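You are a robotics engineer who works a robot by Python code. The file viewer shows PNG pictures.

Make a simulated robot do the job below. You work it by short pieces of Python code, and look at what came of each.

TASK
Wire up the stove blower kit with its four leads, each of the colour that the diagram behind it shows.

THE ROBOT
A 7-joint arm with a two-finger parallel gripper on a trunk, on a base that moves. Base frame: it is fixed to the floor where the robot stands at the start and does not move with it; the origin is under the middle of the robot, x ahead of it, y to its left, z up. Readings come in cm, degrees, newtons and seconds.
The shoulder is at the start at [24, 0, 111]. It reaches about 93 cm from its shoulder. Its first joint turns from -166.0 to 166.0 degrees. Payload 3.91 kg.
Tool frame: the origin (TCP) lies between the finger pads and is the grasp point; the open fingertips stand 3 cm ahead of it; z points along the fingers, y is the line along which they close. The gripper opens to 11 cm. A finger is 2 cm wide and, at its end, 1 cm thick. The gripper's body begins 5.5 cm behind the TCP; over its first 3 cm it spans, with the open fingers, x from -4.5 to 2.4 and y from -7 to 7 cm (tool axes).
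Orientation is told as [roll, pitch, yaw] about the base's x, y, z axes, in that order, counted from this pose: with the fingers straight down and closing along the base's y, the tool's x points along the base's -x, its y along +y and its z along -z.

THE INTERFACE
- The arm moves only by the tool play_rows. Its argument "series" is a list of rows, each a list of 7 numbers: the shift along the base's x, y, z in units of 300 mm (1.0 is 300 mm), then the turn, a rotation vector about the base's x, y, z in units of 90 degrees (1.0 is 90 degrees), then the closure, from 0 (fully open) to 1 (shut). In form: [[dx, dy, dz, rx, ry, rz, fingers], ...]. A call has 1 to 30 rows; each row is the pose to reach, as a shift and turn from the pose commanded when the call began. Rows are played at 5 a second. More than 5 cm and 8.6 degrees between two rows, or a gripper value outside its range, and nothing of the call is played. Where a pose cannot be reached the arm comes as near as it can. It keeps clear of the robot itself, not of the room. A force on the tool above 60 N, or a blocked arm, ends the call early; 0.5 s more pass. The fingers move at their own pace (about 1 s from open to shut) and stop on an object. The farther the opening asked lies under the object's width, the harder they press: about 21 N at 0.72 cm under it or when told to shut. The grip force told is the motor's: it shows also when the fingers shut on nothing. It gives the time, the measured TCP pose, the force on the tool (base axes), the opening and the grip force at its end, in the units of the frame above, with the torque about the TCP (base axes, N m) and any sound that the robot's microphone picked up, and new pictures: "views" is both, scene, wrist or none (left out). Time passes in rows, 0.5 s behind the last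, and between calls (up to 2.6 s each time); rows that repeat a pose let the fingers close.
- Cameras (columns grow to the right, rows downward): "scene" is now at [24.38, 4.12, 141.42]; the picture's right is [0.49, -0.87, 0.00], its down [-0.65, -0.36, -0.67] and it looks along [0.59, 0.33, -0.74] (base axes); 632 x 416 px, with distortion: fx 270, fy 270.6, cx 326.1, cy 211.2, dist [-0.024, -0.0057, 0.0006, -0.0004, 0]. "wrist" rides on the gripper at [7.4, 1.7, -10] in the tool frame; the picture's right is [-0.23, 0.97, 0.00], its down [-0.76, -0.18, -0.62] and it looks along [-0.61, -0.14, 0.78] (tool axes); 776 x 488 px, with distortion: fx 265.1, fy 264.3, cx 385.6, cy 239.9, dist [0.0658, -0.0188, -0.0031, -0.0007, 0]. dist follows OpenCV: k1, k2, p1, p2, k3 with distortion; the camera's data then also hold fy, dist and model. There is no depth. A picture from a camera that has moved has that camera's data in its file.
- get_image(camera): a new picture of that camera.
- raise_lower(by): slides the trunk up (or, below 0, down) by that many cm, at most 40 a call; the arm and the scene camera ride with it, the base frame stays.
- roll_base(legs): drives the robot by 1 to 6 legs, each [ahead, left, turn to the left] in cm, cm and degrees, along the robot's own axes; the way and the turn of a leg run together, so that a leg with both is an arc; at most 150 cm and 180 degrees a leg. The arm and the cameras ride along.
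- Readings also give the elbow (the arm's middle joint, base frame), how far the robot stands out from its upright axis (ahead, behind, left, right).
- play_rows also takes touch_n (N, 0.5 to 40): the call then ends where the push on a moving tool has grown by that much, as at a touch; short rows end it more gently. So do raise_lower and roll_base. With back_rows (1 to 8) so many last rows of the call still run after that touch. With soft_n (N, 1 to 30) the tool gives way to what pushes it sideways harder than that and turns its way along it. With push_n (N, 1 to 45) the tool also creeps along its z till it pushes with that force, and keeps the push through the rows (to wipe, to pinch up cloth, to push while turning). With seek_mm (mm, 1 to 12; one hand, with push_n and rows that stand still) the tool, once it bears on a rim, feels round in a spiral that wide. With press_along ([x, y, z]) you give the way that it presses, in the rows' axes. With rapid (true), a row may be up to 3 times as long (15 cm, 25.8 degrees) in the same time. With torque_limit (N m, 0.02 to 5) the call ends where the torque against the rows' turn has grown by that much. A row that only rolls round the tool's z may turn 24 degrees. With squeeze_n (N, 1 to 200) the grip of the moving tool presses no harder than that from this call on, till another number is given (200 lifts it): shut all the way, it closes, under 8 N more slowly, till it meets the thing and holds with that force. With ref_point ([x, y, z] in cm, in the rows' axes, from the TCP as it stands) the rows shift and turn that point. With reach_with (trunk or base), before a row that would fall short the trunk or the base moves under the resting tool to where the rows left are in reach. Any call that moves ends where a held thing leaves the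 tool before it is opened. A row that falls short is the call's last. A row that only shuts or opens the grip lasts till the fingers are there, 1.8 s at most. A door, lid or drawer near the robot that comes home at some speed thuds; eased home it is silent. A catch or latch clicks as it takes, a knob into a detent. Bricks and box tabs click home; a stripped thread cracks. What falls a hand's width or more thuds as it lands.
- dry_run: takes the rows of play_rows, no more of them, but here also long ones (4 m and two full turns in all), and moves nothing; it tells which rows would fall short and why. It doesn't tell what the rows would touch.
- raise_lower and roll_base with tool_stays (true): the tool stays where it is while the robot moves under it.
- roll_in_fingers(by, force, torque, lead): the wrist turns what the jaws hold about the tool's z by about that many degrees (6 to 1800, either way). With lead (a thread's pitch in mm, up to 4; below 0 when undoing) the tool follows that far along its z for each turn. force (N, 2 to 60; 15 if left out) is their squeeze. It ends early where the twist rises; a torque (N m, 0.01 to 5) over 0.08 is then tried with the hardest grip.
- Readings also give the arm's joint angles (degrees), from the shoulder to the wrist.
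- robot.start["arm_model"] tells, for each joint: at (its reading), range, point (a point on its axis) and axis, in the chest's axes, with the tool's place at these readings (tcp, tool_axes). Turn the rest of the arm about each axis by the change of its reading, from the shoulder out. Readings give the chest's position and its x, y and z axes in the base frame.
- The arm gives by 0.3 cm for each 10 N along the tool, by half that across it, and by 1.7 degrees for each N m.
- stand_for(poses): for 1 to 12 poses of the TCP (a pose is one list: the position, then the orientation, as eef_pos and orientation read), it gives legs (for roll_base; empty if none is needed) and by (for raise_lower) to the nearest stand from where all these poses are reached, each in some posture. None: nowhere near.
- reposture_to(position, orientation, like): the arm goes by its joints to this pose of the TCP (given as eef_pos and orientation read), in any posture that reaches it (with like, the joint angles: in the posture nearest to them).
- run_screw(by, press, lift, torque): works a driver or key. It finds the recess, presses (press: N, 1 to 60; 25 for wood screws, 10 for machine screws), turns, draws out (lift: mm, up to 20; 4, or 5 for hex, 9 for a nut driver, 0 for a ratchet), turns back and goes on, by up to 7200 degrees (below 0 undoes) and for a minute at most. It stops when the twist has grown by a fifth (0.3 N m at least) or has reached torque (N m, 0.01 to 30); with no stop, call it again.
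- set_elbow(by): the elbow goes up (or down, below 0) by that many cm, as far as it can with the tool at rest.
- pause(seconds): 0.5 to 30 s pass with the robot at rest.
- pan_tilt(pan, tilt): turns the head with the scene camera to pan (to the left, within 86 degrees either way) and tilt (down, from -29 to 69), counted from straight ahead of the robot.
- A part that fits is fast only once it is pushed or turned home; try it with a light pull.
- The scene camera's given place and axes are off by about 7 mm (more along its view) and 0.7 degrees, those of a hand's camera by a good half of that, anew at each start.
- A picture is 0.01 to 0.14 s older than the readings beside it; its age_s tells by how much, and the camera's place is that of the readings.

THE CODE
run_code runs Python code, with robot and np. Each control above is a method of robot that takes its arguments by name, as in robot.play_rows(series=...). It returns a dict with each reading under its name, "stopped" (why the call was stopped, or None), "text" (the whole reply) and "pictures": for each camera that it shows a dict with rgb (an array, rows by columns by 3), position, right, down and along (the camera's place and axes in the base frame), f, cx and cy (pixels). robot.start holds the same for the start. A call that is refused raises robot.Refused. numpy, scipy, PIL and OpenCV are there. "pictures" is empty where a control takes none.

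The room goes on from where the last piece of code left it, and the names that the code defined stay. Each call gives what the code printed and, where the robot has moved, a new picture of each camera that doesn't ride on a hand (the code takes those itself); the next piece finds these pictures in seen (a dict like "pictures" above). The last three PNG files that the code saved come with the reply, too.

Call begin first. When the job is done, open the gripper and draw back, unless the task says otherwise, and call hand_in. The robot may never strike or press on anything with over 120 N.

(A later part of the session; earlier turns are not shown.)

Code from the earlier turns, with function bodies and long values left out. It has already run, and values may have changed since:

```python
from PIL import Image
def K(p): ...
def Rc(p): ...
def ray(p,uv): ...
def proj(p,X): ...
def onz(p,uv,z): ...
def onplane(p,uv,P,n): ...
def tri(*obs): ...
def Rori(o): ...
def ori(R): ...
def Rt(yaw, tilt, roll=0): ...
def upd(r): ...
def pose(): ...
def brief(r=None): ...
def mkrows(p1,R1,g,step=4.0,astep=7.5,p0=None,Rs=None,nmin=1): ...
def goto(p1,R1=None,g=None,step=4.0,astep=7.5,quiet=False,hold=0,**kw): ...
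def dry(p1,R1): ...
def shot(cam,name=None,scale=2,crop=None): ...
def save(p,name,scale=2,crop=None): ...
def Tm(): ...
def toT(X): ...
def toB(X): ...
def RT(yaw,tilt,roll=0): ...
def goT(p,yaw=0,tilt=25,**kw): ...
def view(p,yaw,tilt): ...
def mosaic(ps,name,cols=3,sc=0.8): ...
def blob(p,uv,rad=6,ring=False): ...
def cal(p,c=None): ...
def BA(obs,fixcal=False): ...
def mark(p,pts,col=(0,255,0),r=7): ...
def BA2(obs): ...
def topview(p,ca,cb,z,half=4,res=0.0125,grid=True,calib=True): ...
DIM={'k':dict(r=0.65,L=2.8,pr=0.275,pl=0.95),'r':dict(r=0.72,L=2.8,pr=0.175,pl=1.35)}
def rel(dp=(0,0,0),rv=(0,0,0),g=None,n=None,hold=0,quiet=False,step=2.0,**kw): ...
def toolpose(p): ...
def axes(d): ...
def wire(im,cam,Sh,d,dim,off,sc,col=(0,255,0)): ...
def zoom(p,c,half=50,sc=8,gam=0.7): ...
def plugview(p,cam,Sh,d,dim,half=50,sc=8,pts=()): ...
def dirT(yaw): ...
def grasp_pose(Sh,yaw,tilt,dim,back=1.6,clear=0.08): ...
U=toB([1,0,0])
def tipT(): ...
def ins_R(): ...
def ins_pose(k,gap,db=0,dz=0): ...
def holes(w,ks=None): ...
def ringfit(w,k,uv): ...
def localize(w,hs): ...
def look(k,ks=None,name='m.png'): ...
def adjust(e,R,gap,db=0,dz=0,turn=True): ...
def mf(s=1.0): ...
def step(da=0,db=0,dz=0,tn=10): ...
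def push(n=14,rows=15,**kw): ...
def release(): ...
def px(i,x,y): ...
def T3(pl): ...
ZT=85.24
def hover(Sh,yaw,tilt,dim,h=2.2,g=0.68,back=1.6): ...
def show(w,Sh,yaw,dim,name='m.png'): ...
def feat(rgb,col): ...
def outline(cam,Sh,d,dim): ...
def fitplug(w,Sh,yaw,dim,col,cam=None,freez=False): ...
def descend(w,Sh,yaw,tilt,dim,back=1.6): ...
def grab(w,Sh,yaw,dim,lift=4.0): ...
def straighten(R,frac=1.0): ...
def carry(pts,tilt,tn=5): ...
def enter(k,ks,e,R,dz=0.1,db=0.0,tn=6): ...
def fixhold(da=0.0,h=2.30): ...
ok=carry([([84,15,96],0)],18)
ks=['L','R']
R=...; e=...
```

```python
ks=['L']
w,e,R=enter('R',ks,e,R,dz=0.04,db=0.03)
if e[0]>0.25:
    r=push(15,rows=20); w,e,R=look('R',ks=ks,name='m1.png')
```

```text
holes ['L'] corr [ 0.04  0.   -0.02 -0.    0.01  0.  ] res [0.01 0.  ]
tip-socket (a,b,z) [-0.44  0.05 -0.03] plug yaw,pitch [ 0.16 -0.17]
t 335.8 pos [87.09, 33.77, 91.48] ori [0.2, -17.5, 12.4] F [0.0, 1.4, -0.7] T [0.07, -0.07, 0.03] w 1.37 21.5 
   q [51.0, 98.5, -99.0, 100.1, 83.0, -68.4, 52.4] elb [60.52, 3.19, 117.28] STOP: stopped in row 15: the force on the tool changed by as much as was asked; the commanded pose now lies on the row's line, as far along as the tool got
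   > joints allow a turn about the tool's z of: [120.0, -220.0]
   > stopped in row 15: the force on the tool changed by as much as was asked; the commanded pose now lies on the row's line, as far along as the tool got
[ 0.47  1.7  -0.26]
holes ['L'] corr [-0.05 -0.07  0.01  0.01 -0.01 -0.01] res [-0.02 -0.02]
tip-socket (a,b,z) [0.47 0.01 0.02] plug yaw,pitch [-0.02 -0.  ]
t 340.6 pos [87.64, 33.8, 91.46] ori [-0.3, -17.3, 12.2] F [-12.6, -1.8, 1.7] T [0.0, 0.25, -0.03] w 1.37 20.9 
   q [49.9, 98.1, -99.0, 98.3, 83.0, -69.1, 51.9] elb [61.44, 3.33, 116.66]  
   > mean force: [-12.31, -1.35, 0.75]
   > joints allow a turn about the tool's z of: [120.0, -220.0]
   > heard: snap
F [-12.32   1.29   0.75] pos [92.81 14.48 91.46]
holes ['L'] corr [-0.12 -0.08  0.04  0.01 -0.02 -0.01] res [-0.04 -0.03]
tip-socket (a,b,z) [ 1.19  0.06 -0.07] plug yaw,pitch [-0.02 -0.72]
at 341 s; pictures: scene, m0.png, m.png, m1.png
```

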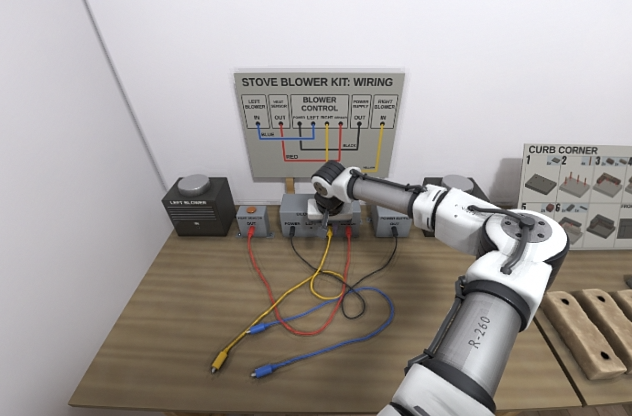

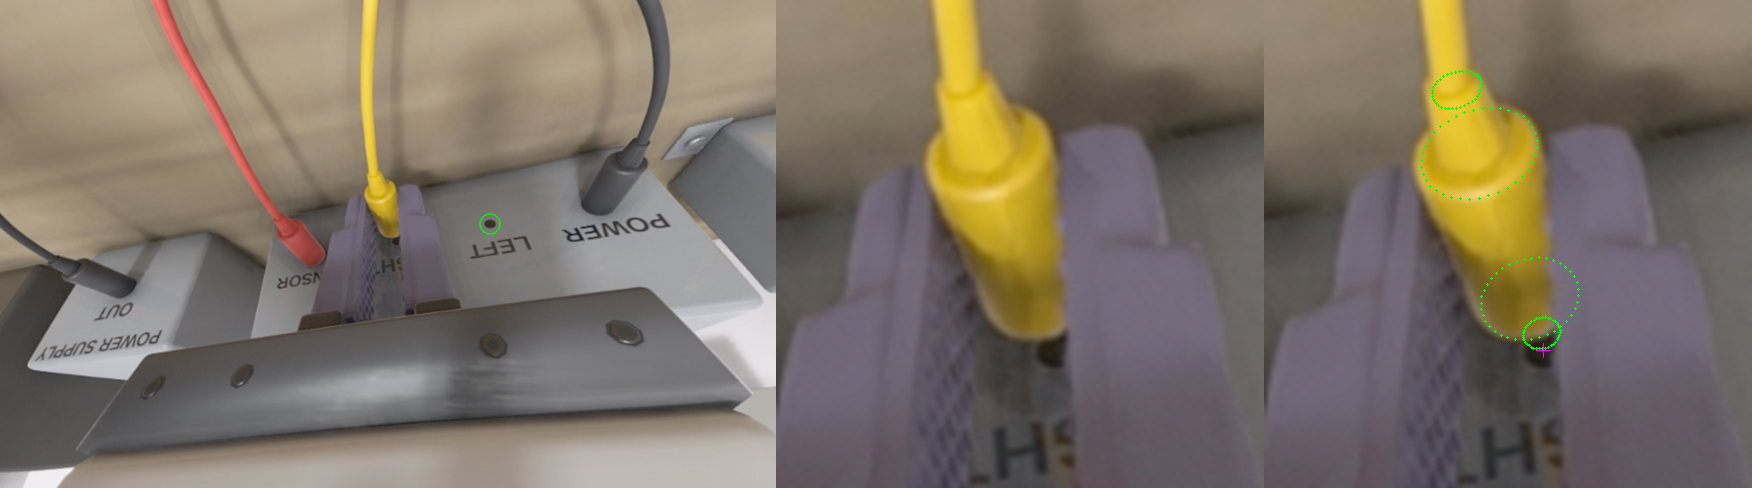

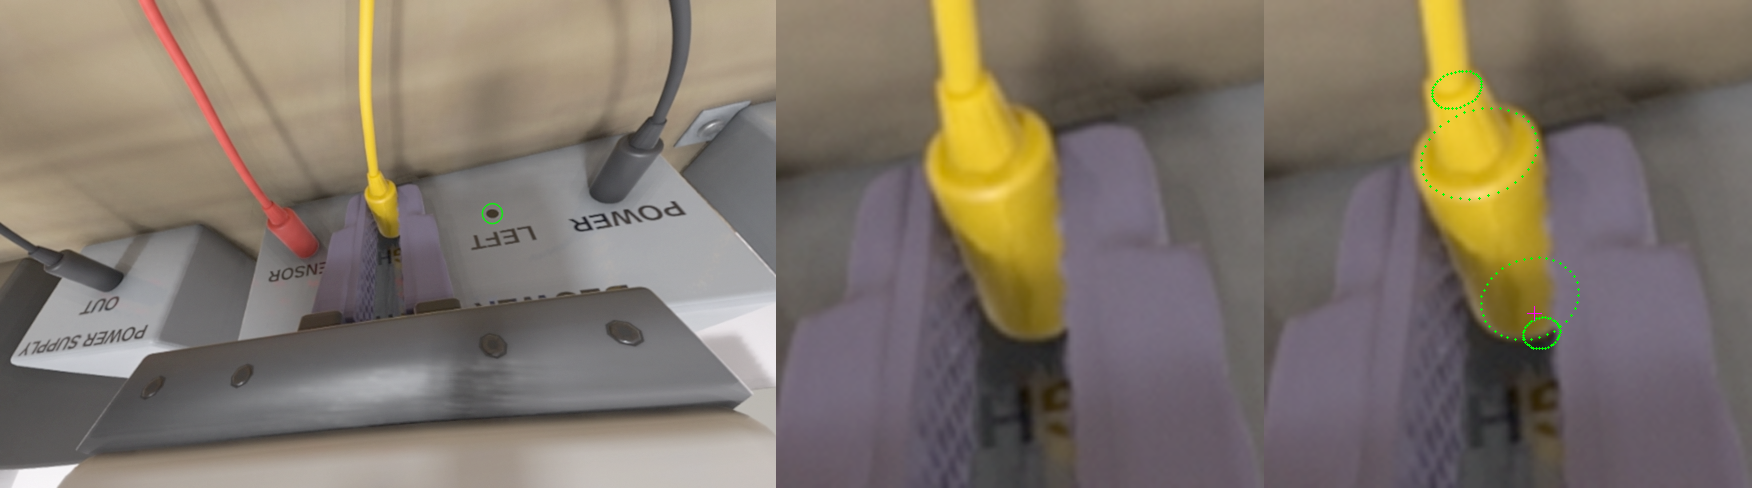

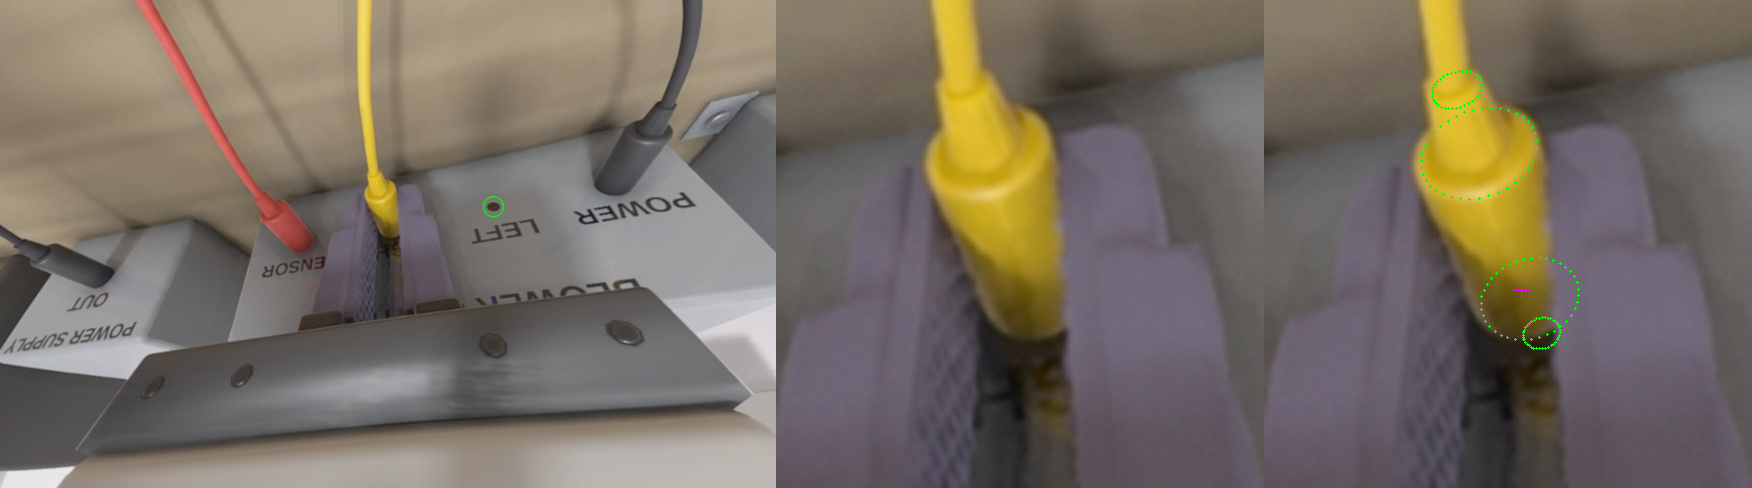

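```python
release()
sc=shot('scene')
c=toT(onz(sc,(219,359),85.9)); t=toT(onz(sc,(212,372),85.9)); print(c,t)
goT([80,20,102],20,15,quiet=True)
goT([68,32,102],100,15,quiet=True)
goT([c[0]+4,c[1]-1,97],160,25,hold=3)
w=shot('wrist','w.png',1.5)
Image.fromarray(topview(w,60,35,ZT+.7,half=10,res=0.02)).save('m.png')
```

```text
F before [-13.67   1.11   0.85]
step -0.3416298527280677 0 0 pos [92.79 14.5  91.44] F [-7.91 -0.17  0.44] T [-0.03  0.1   0.  ] []
step -0.19787498262038974 0 0 pos [92.78 14.48 91.43] F [-1.54  2.62 -1.38] T [0.06 0.04 0.03] []
t 347.8 pos [86.6, 33.57, 95.31] ori [0.0, -17.9, 12.3] F [1.0, 0.5, 0.8] T [-0.01, -0.01, 0.01] w 3.09 0.0 
   q [52.2, 101.4, -95.4, 101.4, 86.0, -71.3, 52.3] elb [60.05, 2.44, 118.99]  
   > joints allow a turn about the tool's z of: [120.0, -220.0]
[58.59 37.26 85.9 ] [56.12 37.88 85.9 ]
t 354.2 pos [53.5, 48.72, 97.23] ori [0.2, -25.1, 172.0] F [1.0, -0.4, 1.5] T [0.02, -0.03, 0.01] w 3.09 0.1 
   q [34.8, 84.8, -81.0, 122.3, 114.3, -92.0, -69.1] elb [65.37, 11.93, 109.13]  
   > mean force: [0.33, -0.22, -0.06]
   > joints allow a turn about the tool's z of: [260.0, -110.0]
   T: [62.6  36.29 97.23]
at 354 s; pictures: scene, w.png, m.png
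```

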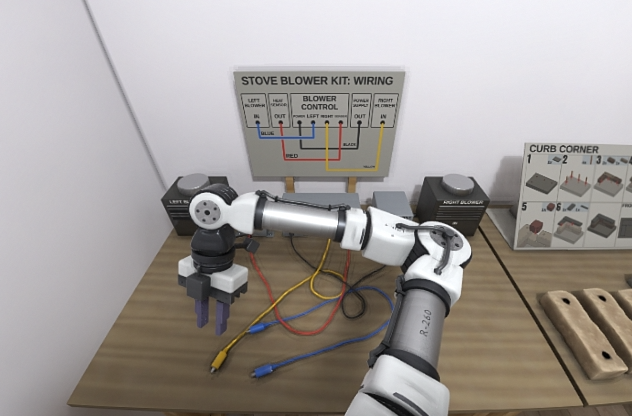

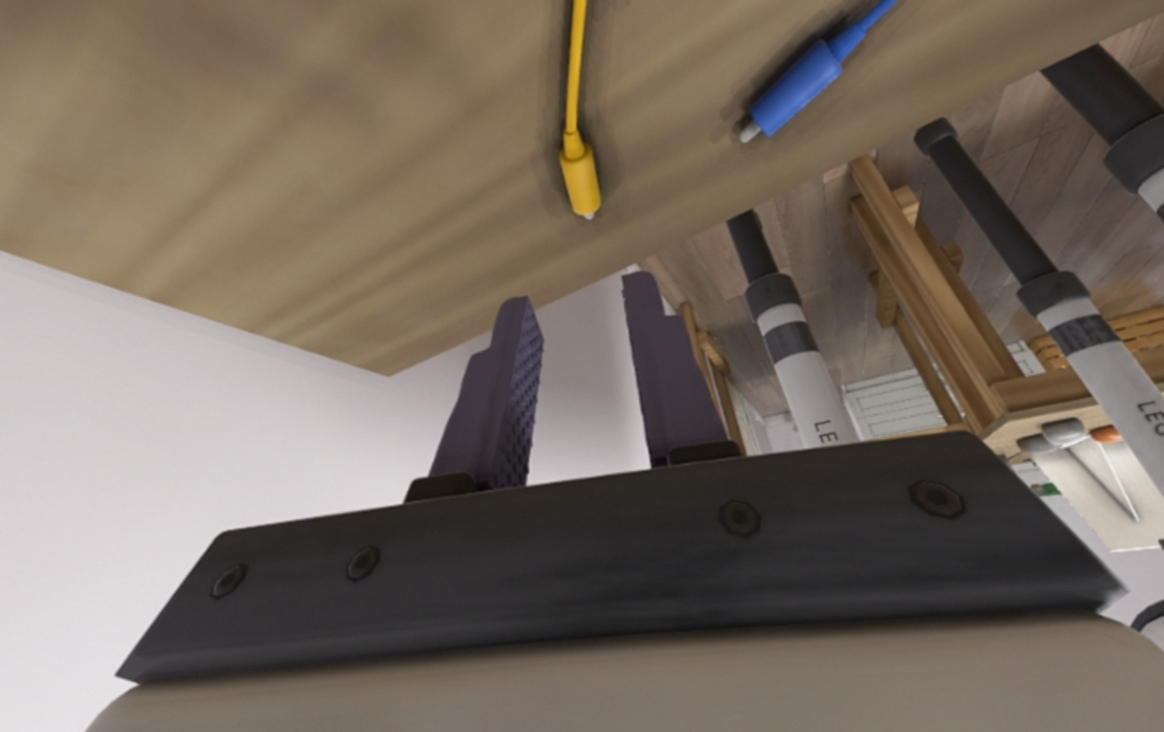

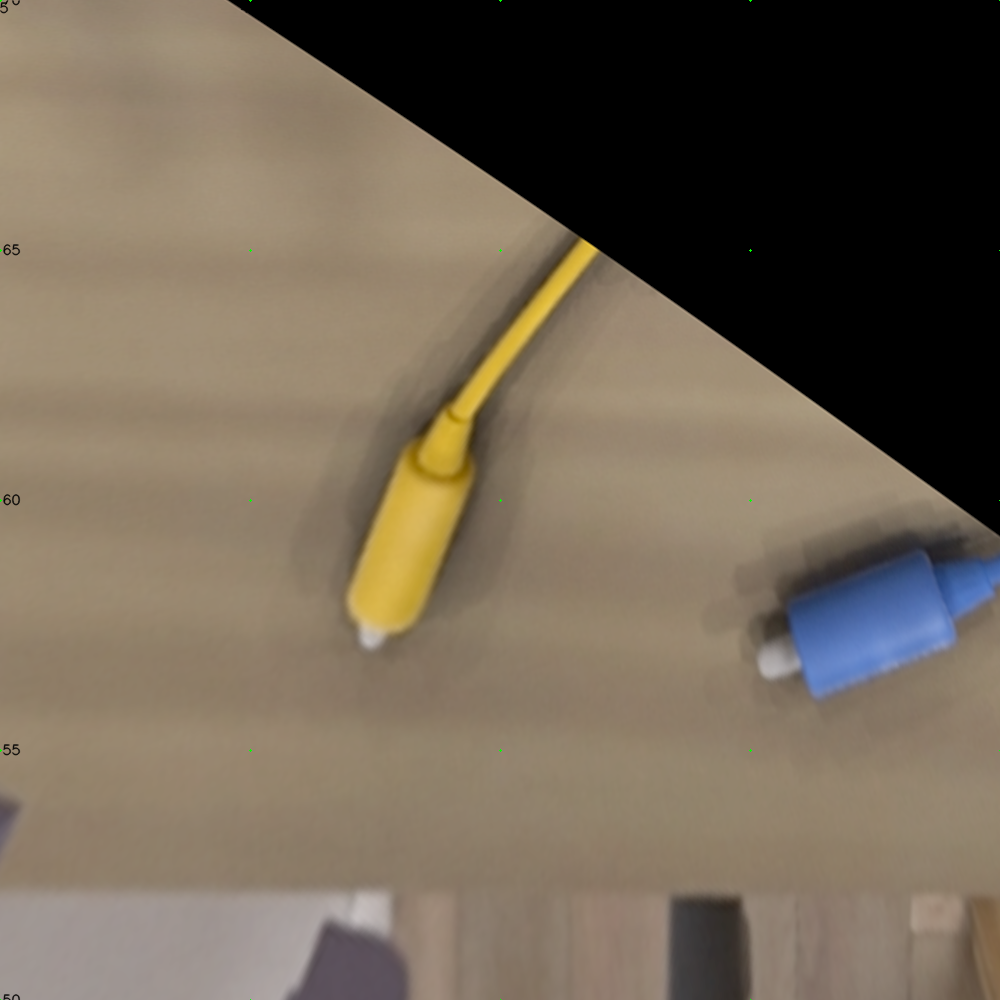

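```python
dim=DIM['y']; tilt=25
Sh,yaw=fitplug(w,toB([57.9,37.3,ZT+.7]),158,dim,'y')
r=upd(robot.set_elbow(by=4))
w=hover(Sh,yaw,tilt,dim)
Sh,yaw=fitplug(w,Sh,yaw,dim,'y'); Sh=Sh+0.1*dirT(yaw); show(w,Sh,yaw,dim,'m0.png')
w=descend(w,Sh,yaw,tilt,dim)
Sh,yaw=fitplug(w,Sh,yaw,dim,'y'); Sh=Sh+0.15*dirT(yaw); show(w,Sh,yaw,dim,'m1.png')
p,Rw=toolpose(w); t_=Rw.T@(Sh-p); print(t_)
if abs(t_[1]-0.31)<0.5 and p[2]<88.35 and abs(t_[0]+1.3)<0.35: wg,wl=grab(w,Sh,yaw,dim)
```

```text
fit [58.11 37.18 85.94] yaw 159.0 rms 0.72 bias -0.6
t 359.0 pos [51.28, 48.49, 90.42] ori [-0.4, -24.9, 171.2] F [-0.6, 0.1, 0.3] T [0.01, 0.01, 0.01] w 3.59 0.1 
   q [36.3, 85.1, -94.6, 126.4, 106.5, -79.7, -69.8] elb [64.92, 11.16, 109.64]  
   > mean force: [-0.11, 0.21, -0.12]
   > joints allow a turn about the tool's z of: [260.0, -100.0]
fit [58.27 37.08 85.94] yaw 157.6 rms 0.51 bias -0.62
shift [ 0.21 -0.16 -1.55] turn [-0.34  0.12 -1.2 ]
t 362.8 pos [51.39, 48.48, 88.17] ori [-0.2, -24.8, 170.0] F [0.2, -0.3, -1.1] T [0.02, 0.02, 0.02] w 3.54 0.0 
   q [36.8, 83.4, -97.3, 125.9, 103.6, -78.5, -69.7] elb [64.83, 11.11, 108.66] STOP: stopped in row 10: the force on the tool changed by as much as was asked; the commanded pose now lies on the row's line, as far along as the tool got
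   > joints allow a turn about the tool's z of: [260.0, -100.0]
   > stopped in row 10: the force on the tool changed by as much as was asked; the commanded pose now lies on the row's line, as far along as the tool got
tool [60.51 36.68 88.09] reading [60.49 36.5  88.17] wanted [60.53 36.48 88.14]
fit [58.31 37.22 85.94] yaw 157.2 rms 0.62 bias -0.41
[-1.26  0.35  2.95]
in tool [-1.26  0.35  2.95] [-0.91 -0.01  0.42]
t 365.8 pos [51.39, 48.48, 88.17] ori [-0.2, -24.8, 170.0] F [1.1, 0.2, 0.7] T [0.03, -0.01, -0.01] w 1.33 20.8 
   q [36.8, 83.4, -97.3, 125.9, 103.6, -78.5, -69.7] elb [64.83, 11.11, 108.66]  
   > mean force: [0.07, -0.1, -0.09]
   > joints allow a turn about the tool's z of: [260.0, -100.0]
t 367.3 pos [51.38, 48.34, 92.17] ori [-0.2, -24.8, 170.0] F [0.4, -0.1, 0.6] T [0.02, -0.04, 0.01] w 1.33 21.0 
   q [36.8, 85.4, -91.7, 126.8, 108.1, -81.5, -68.1] elb [64.73, 10.8, 110.4]  
   > mean force: [-0.01, -0.27, -0.16]
   > joints allow a turn about the tool's z of: [260.0, -110.0]
at 367 s; pictures: scene, m0.png, m1.png, m.png
```

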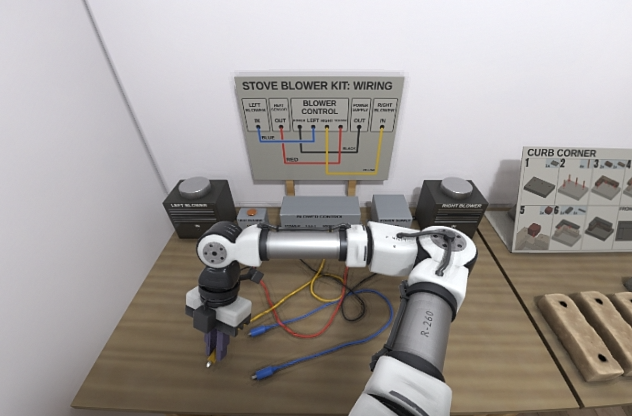

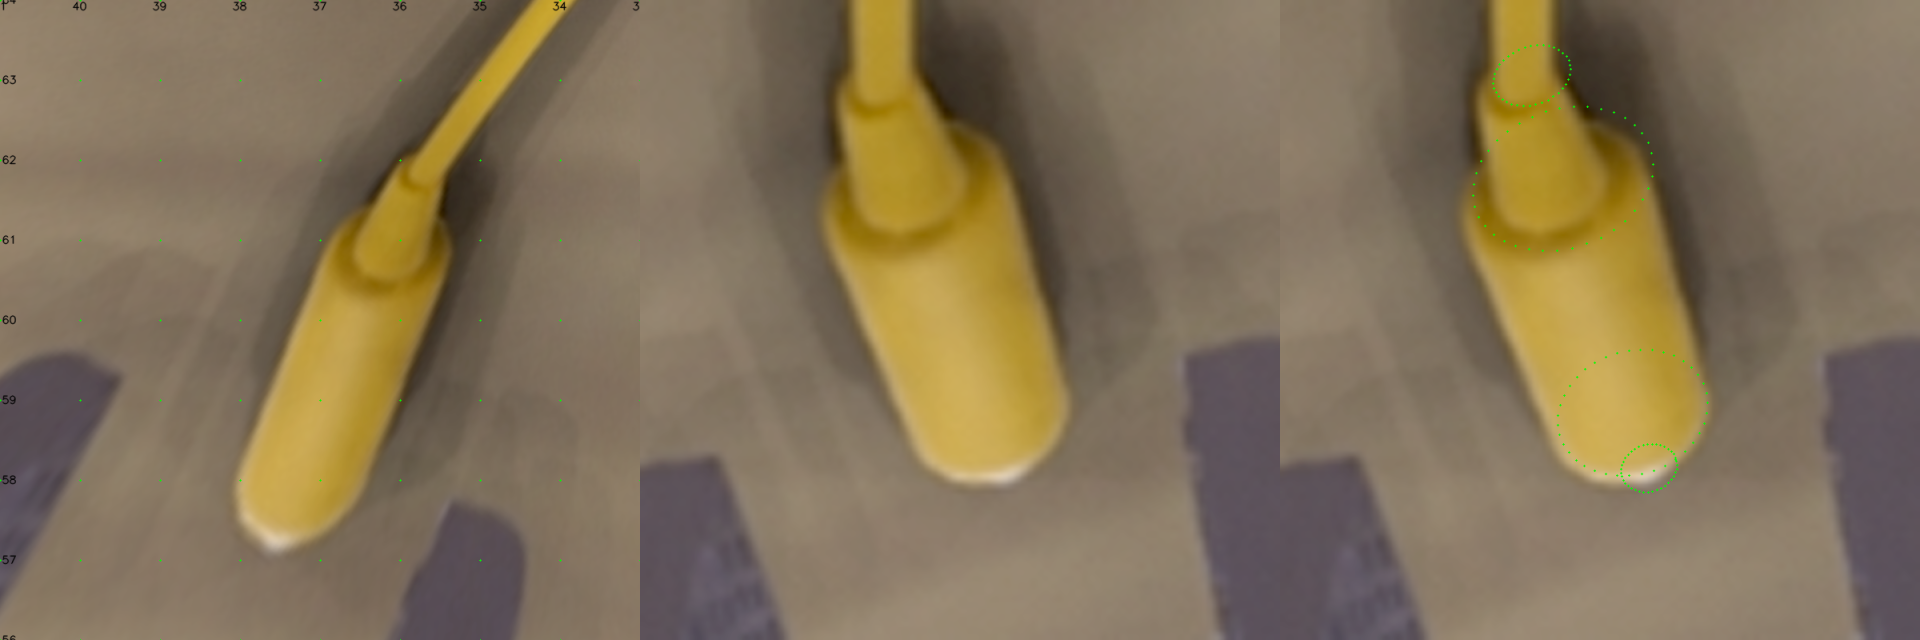

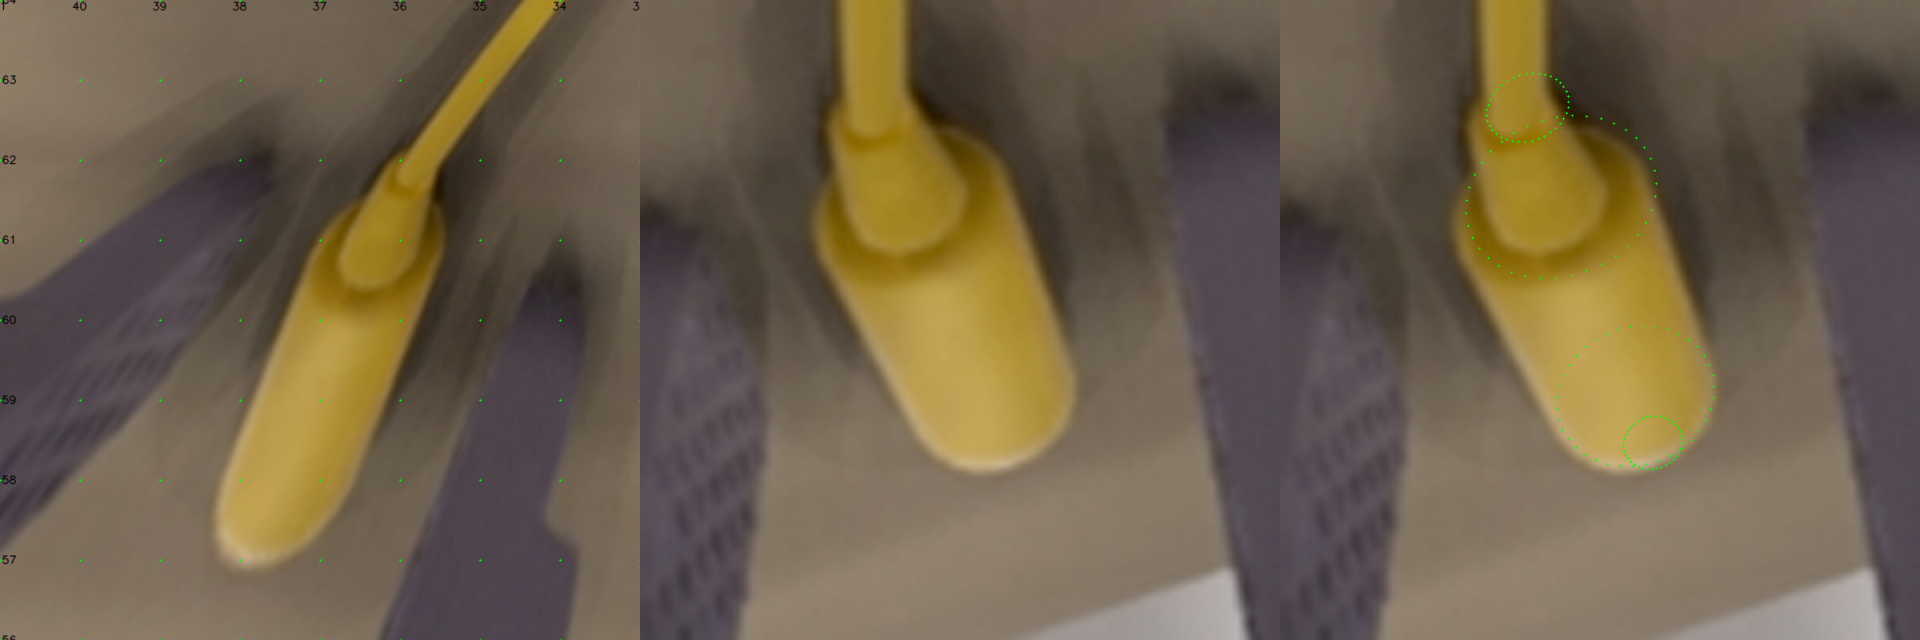

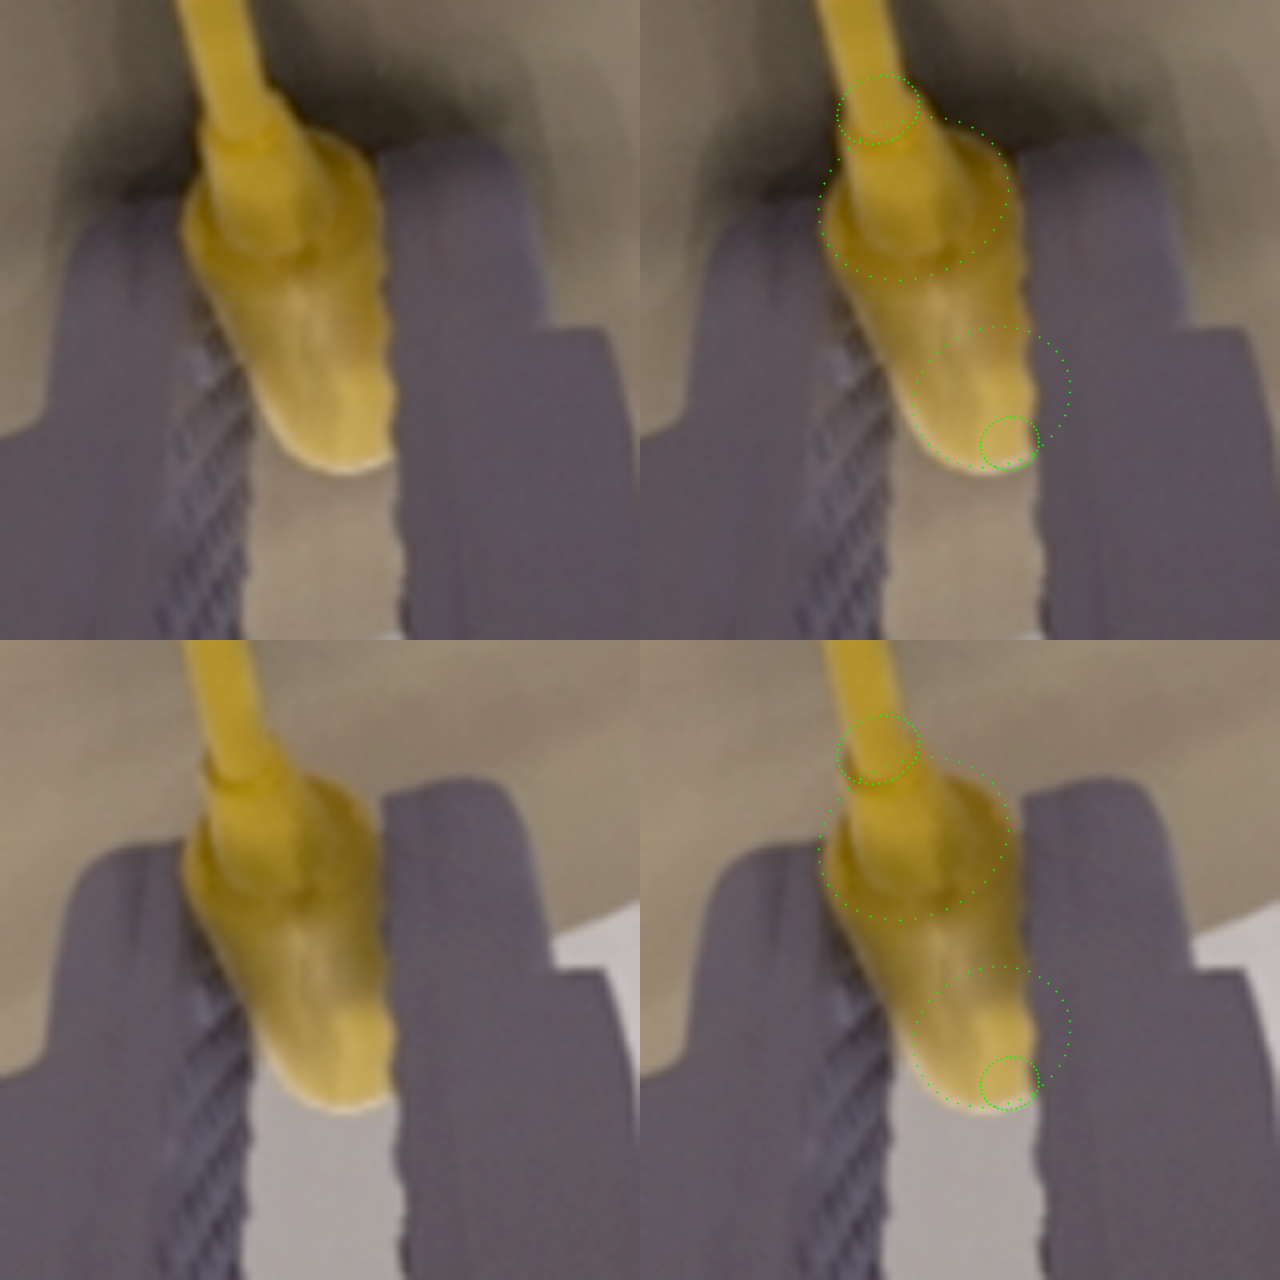

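```python
fixhold(0.08,2.27)
ok=carry([([62,33,101],150),([62,12,102],130)],18); brief()
sc=shot('scene','s0.png',2)
if ok:
    ok=carry([([66,-8,100],70),([72,-18,98],10)],20); brief()
    sc=shot('scene','s.png',2)
```

```text
hold [-1.48  0.28  3.19]
t 380.5 pos [57.89, 24.87, 101.7] ori [0.0, -18.1, 142.1] F [-0.8, -0.4, -0.6] T [-0.02, 0.03, 0.0] w 1.33 21.2 
   q [82.2, 88.9, -74.7, 136.1, 117.9, -96.0, -71.4] elb [46.57, -10.53, 113.46]  
   > joints allow a turn about the tool's z of: [100.0, -110.0]
t 394.9 pos [74.38, -2.54, 97.93] ori [0.2, -20.1, 22.3] F [-0.1, 0.3, 0.2] T [0.02, 0.0, 0.0] w 1.33 21.0 
   q [103.9, 83.2, -79.4, 111.3, 88.6, -82.2, -2.7] elb [33.33, -13.75, 109.98]  
   > joints allow a turn about the tool's z of: [170.0, -170.0]
at 395 s; pictures: scene, s0.png, s.png
```

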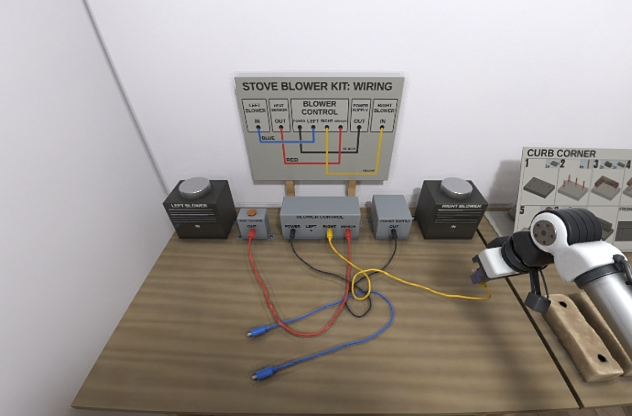

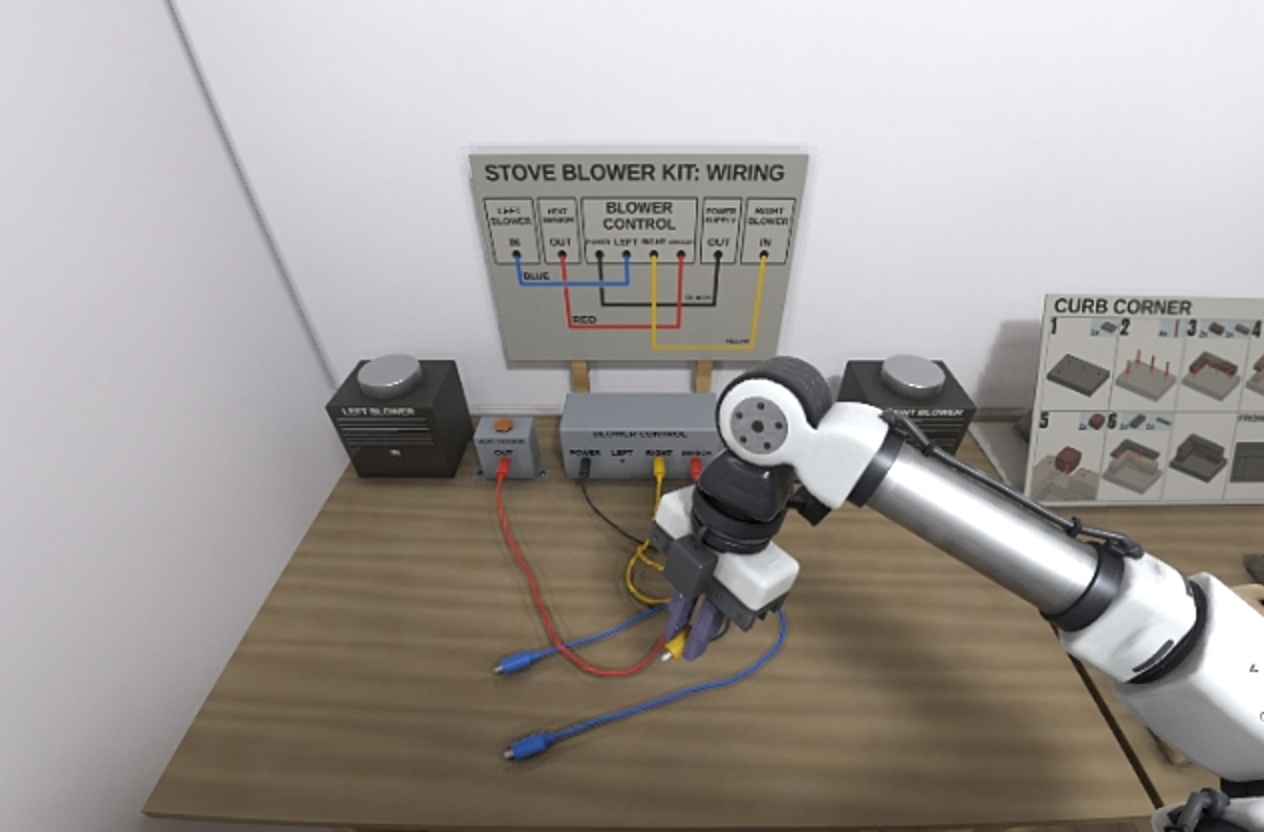

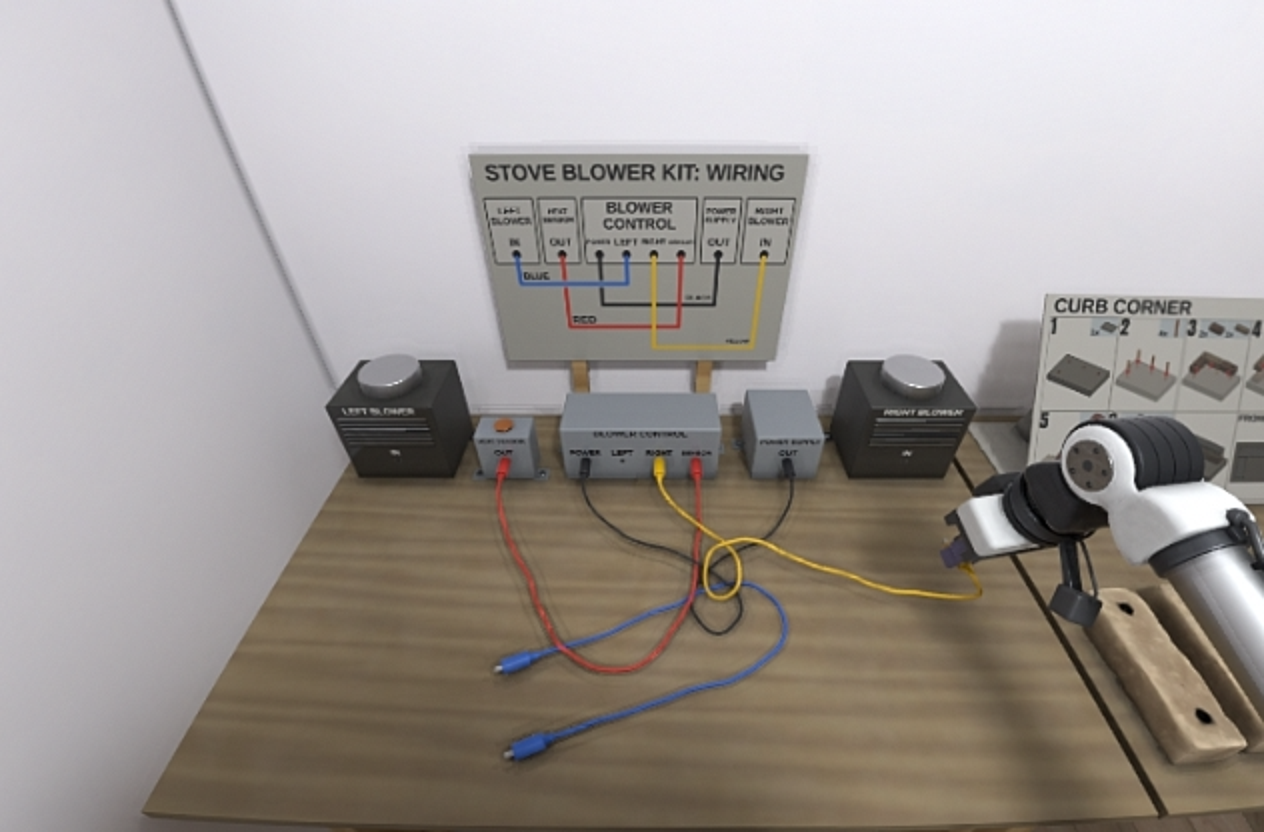

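```python
ok=carry([([83,-21,94],0)],25)
ks=['RB']
if ok:
    P,R=ins_pose('RB',3.0,0.8,-0.3)
    goto(P,R,step=1.0,astep=4,hold=3,touch_n=5)
    w,e,R=look('RB',ks=ks,name='m0.png')
    adjust(e,R,1.5,0.6,-0.5)
    w,e,R=look('RB',ks=ks)
    sc=shot('scene'); save(sc,'s.png',6,(400,160,560,290))
```

```text
t 403.8 pos [90.73, -2.04, 91.08] ori [0.3, -24.7, 12.1] F [-1.2, 0.8, 0.2] T [-0.01, 0.0, -0.01] w 1.33 21.0 
   q [81.7, 79.0, -83.2, 84.2, 77.5, -70.7, 2.5] elb [46.82, -9.59, 107.16]  
   > mean force: [0.29, -0.01, -0.23]
   > joints allow a turn about the tool's z of: [250.0, -170.0]
holes ['RB'] corr [ 0.03  0.05 -0.   -0.01  0.01 -0.  ] res [0.01 0.02]
tip-socket (a,b,z) [-2.88  0.57 -0.33] plug yaw,pitch [-0.07 -0.06]
holes ['RB'] corr [ 0.06 -0.04  0.    0.01  0.01 -0.  ] res [ 0.02 -0.02]
tip-socket (a,b,z) [-1.56  0.69 -0.61] plug yaw,pitch [-0.02  0.01]
at 405 s; pictures: scene, m0.png, m.png, s.png
```

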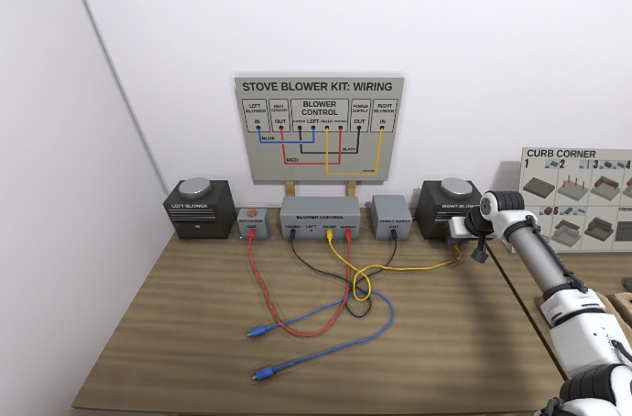

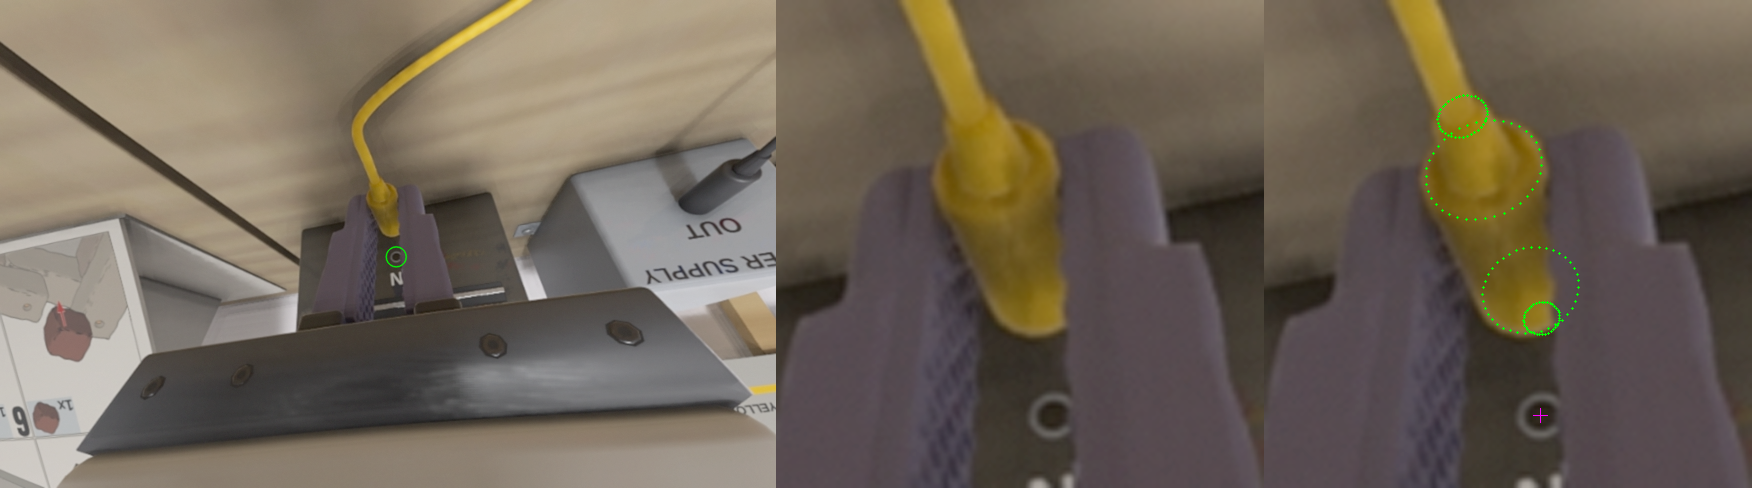

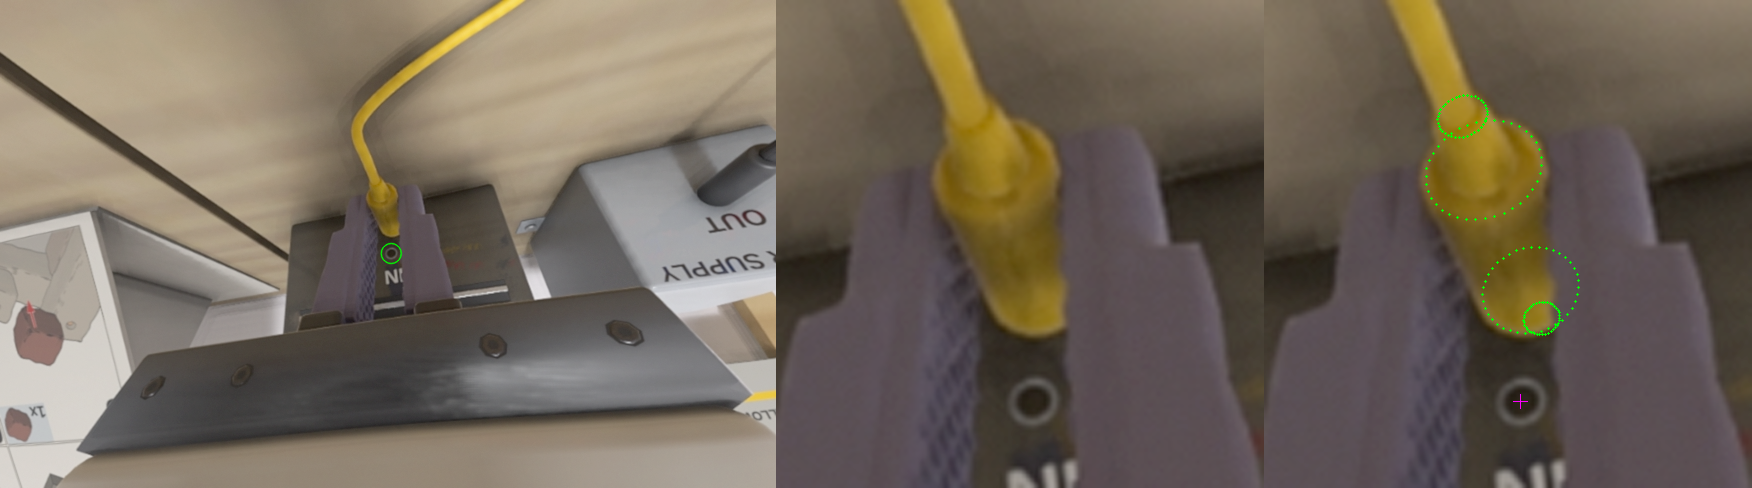

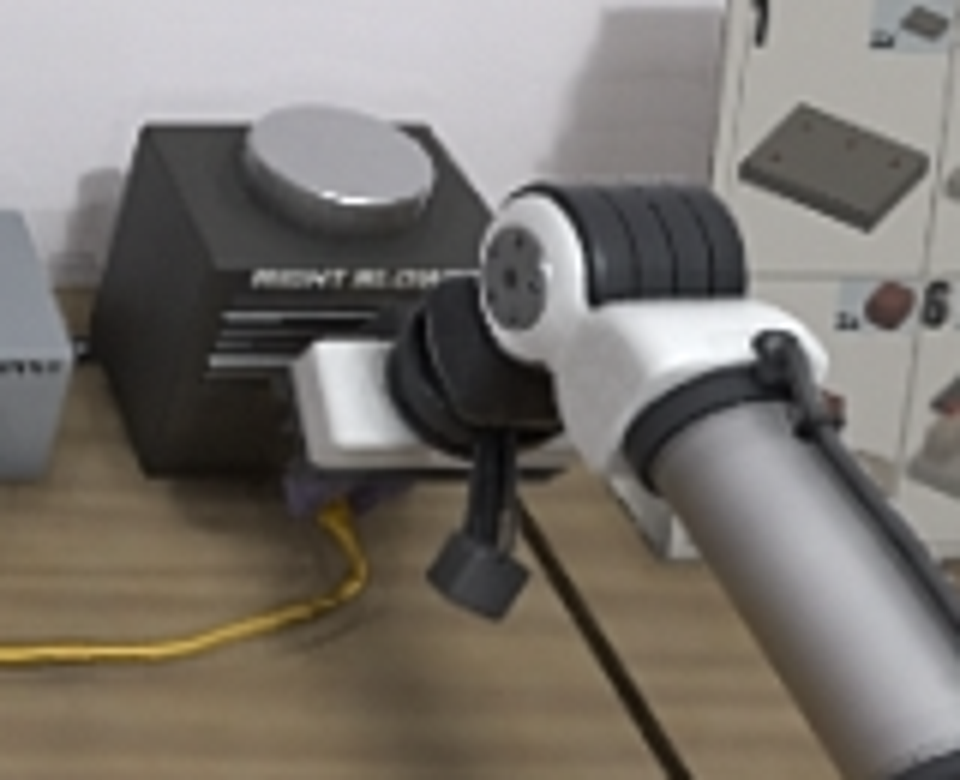

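```python
adjust(e,R,0.5,0.03,0.0)
w,e,R=look('RB',ks=['PS'][:0] or ['LB'],name='m0.png')
r=rel(U*1.4,n=16,touch_n=6)
print(mf(0.6))
w,e,R=look('RB',ks=['LB'])
```

```text
holes [] corr [0. 0. 0. 0. 0. 0.] res []
tip-socket (a,b,z) [-0.39  0.07  0.04] plug yaw,pitch [-0.1   0.13]
t 409.9 pos [94.22, -1.78, 91.51] ori [0.3, -24.7, 12.1] F [-0.8, -0.7, -1.1] T [0.03, 0.03, -0.04] w 1.32 21.0 
   q [75.8, 79.6, -81.4, 75.9, 78.1, -70.8, -0.2] elb [49.87, -7.86, 107.42] STOP: stopped in row 14: the force on the tool changed by as much as was asked; the commanded pose now lies on the row's line, as far along as the tool got
   > joints allow a turn about the tool's z of: [180.0, -170.0]
   > stopped in row 14: the force on the tool changed by as much as was asked; the commanded pose now lies on the row's line, as far along as the tool got
[-0.05 -0.22 -0.58]
holes [] corr [0. 0. 0. 0. 0. 0.] res []
tip-socket (a,b,z) [0.41 0.07 0.21] plug yaw,pitch [-0.04 -0.06]
at 411 s; pictures: scene, m0.png, m.png
```

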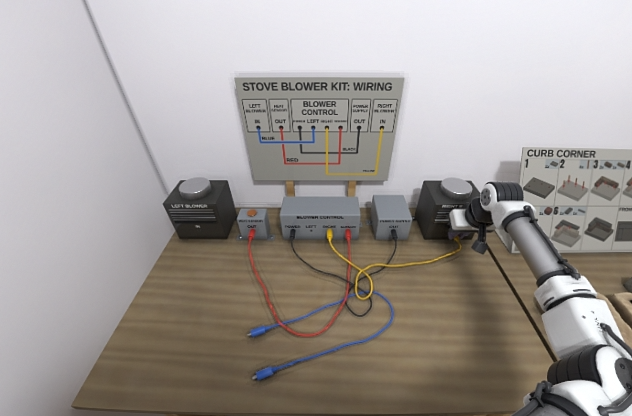

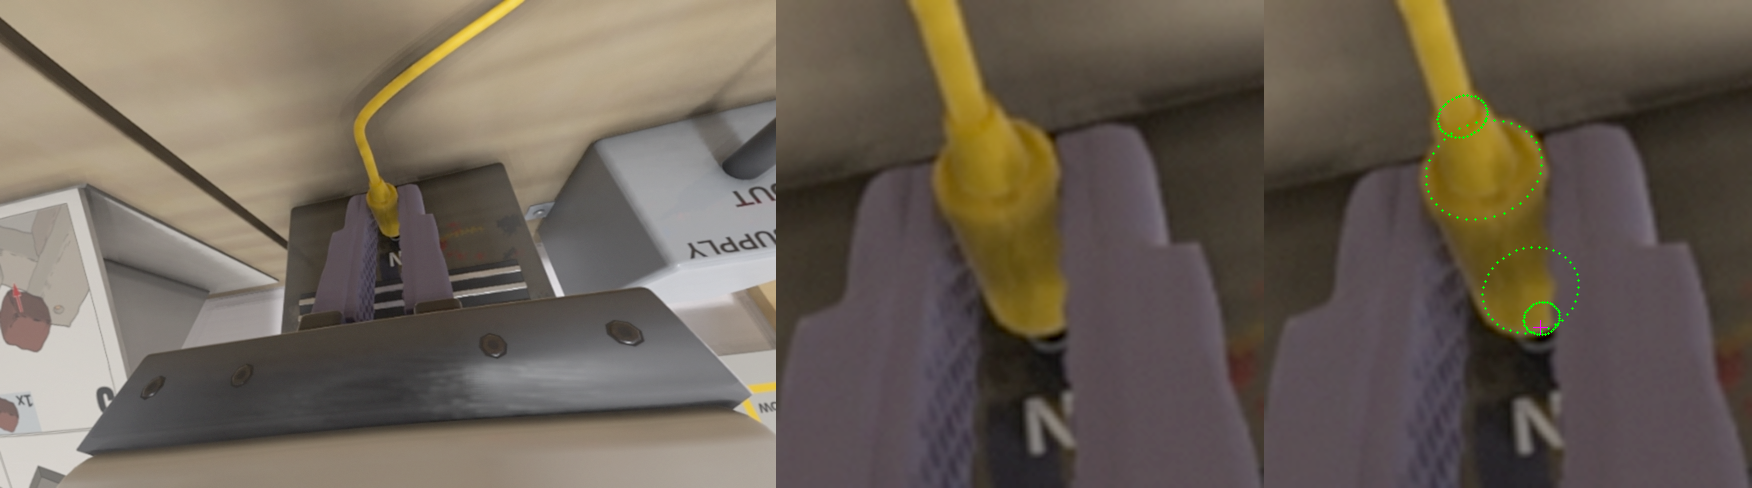

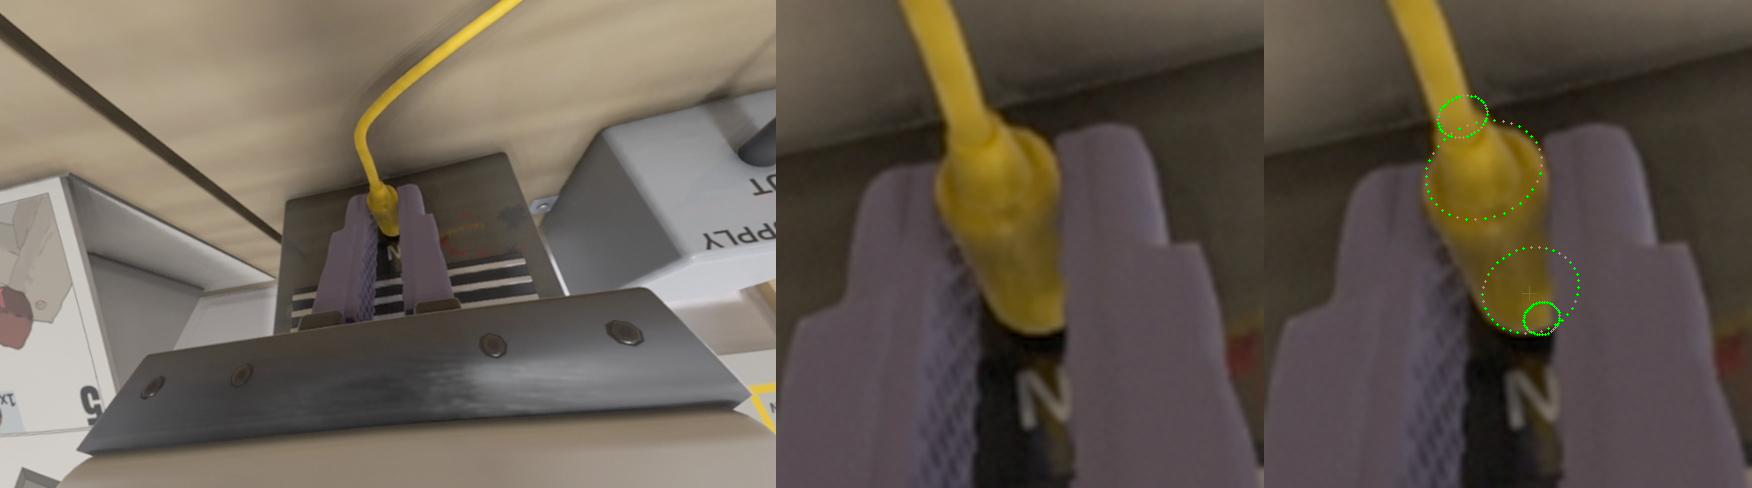

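```python
step(0.05,0,-0.15)
w,e,R=look('RB',ks=['LB'],name='m0.png')
r=push(15,rows=20); w,e,R=look('RB',ks=['LB'],name='m1.png')
```

```text
step 0.05 0 -0.15 pos [ 91.71 -21.68  91.51] F [-3.07  0.41  1.57] T [-0.    0.03  0.03] []
holes [] corr [0. 0. 0. 0. 0. 0.] res []
tip-socket (a,b,z) [0.41 0.07 0.21] plug yaw,pitch [-0.02 -0.05]
t 416.2 pos [94.81, -1.84, 91.35] ori [0.4, -24.0, 12.1] F [-15.5, -1.2, 0.4] T [-0.02, 0.36, 0.08] w 1.32 20.6 
   q [74.1, 79.7, -81.1, 73.4, 78.3, -71.5, -1.0] elb [50.81, -7.05, 107.72]  
   > mean force: [-12.21, -1.14, 1.04]
   > joints allow a turn about the tool's z of: [180.0, -170.0]
   > heard: snap
F [-12.17   1.47   1.04] pos [ 92.27 -21.87  91.35]
holes [] corr [0. 0. 0. 0. 0. 0.] res []
tip-socket (a,b,z) [ 1.12 -0.03  0.04] plug yaw,pitch [ 0.05 -0.85]
at 416 s; pictures: scene, m0.png, m1.png
```

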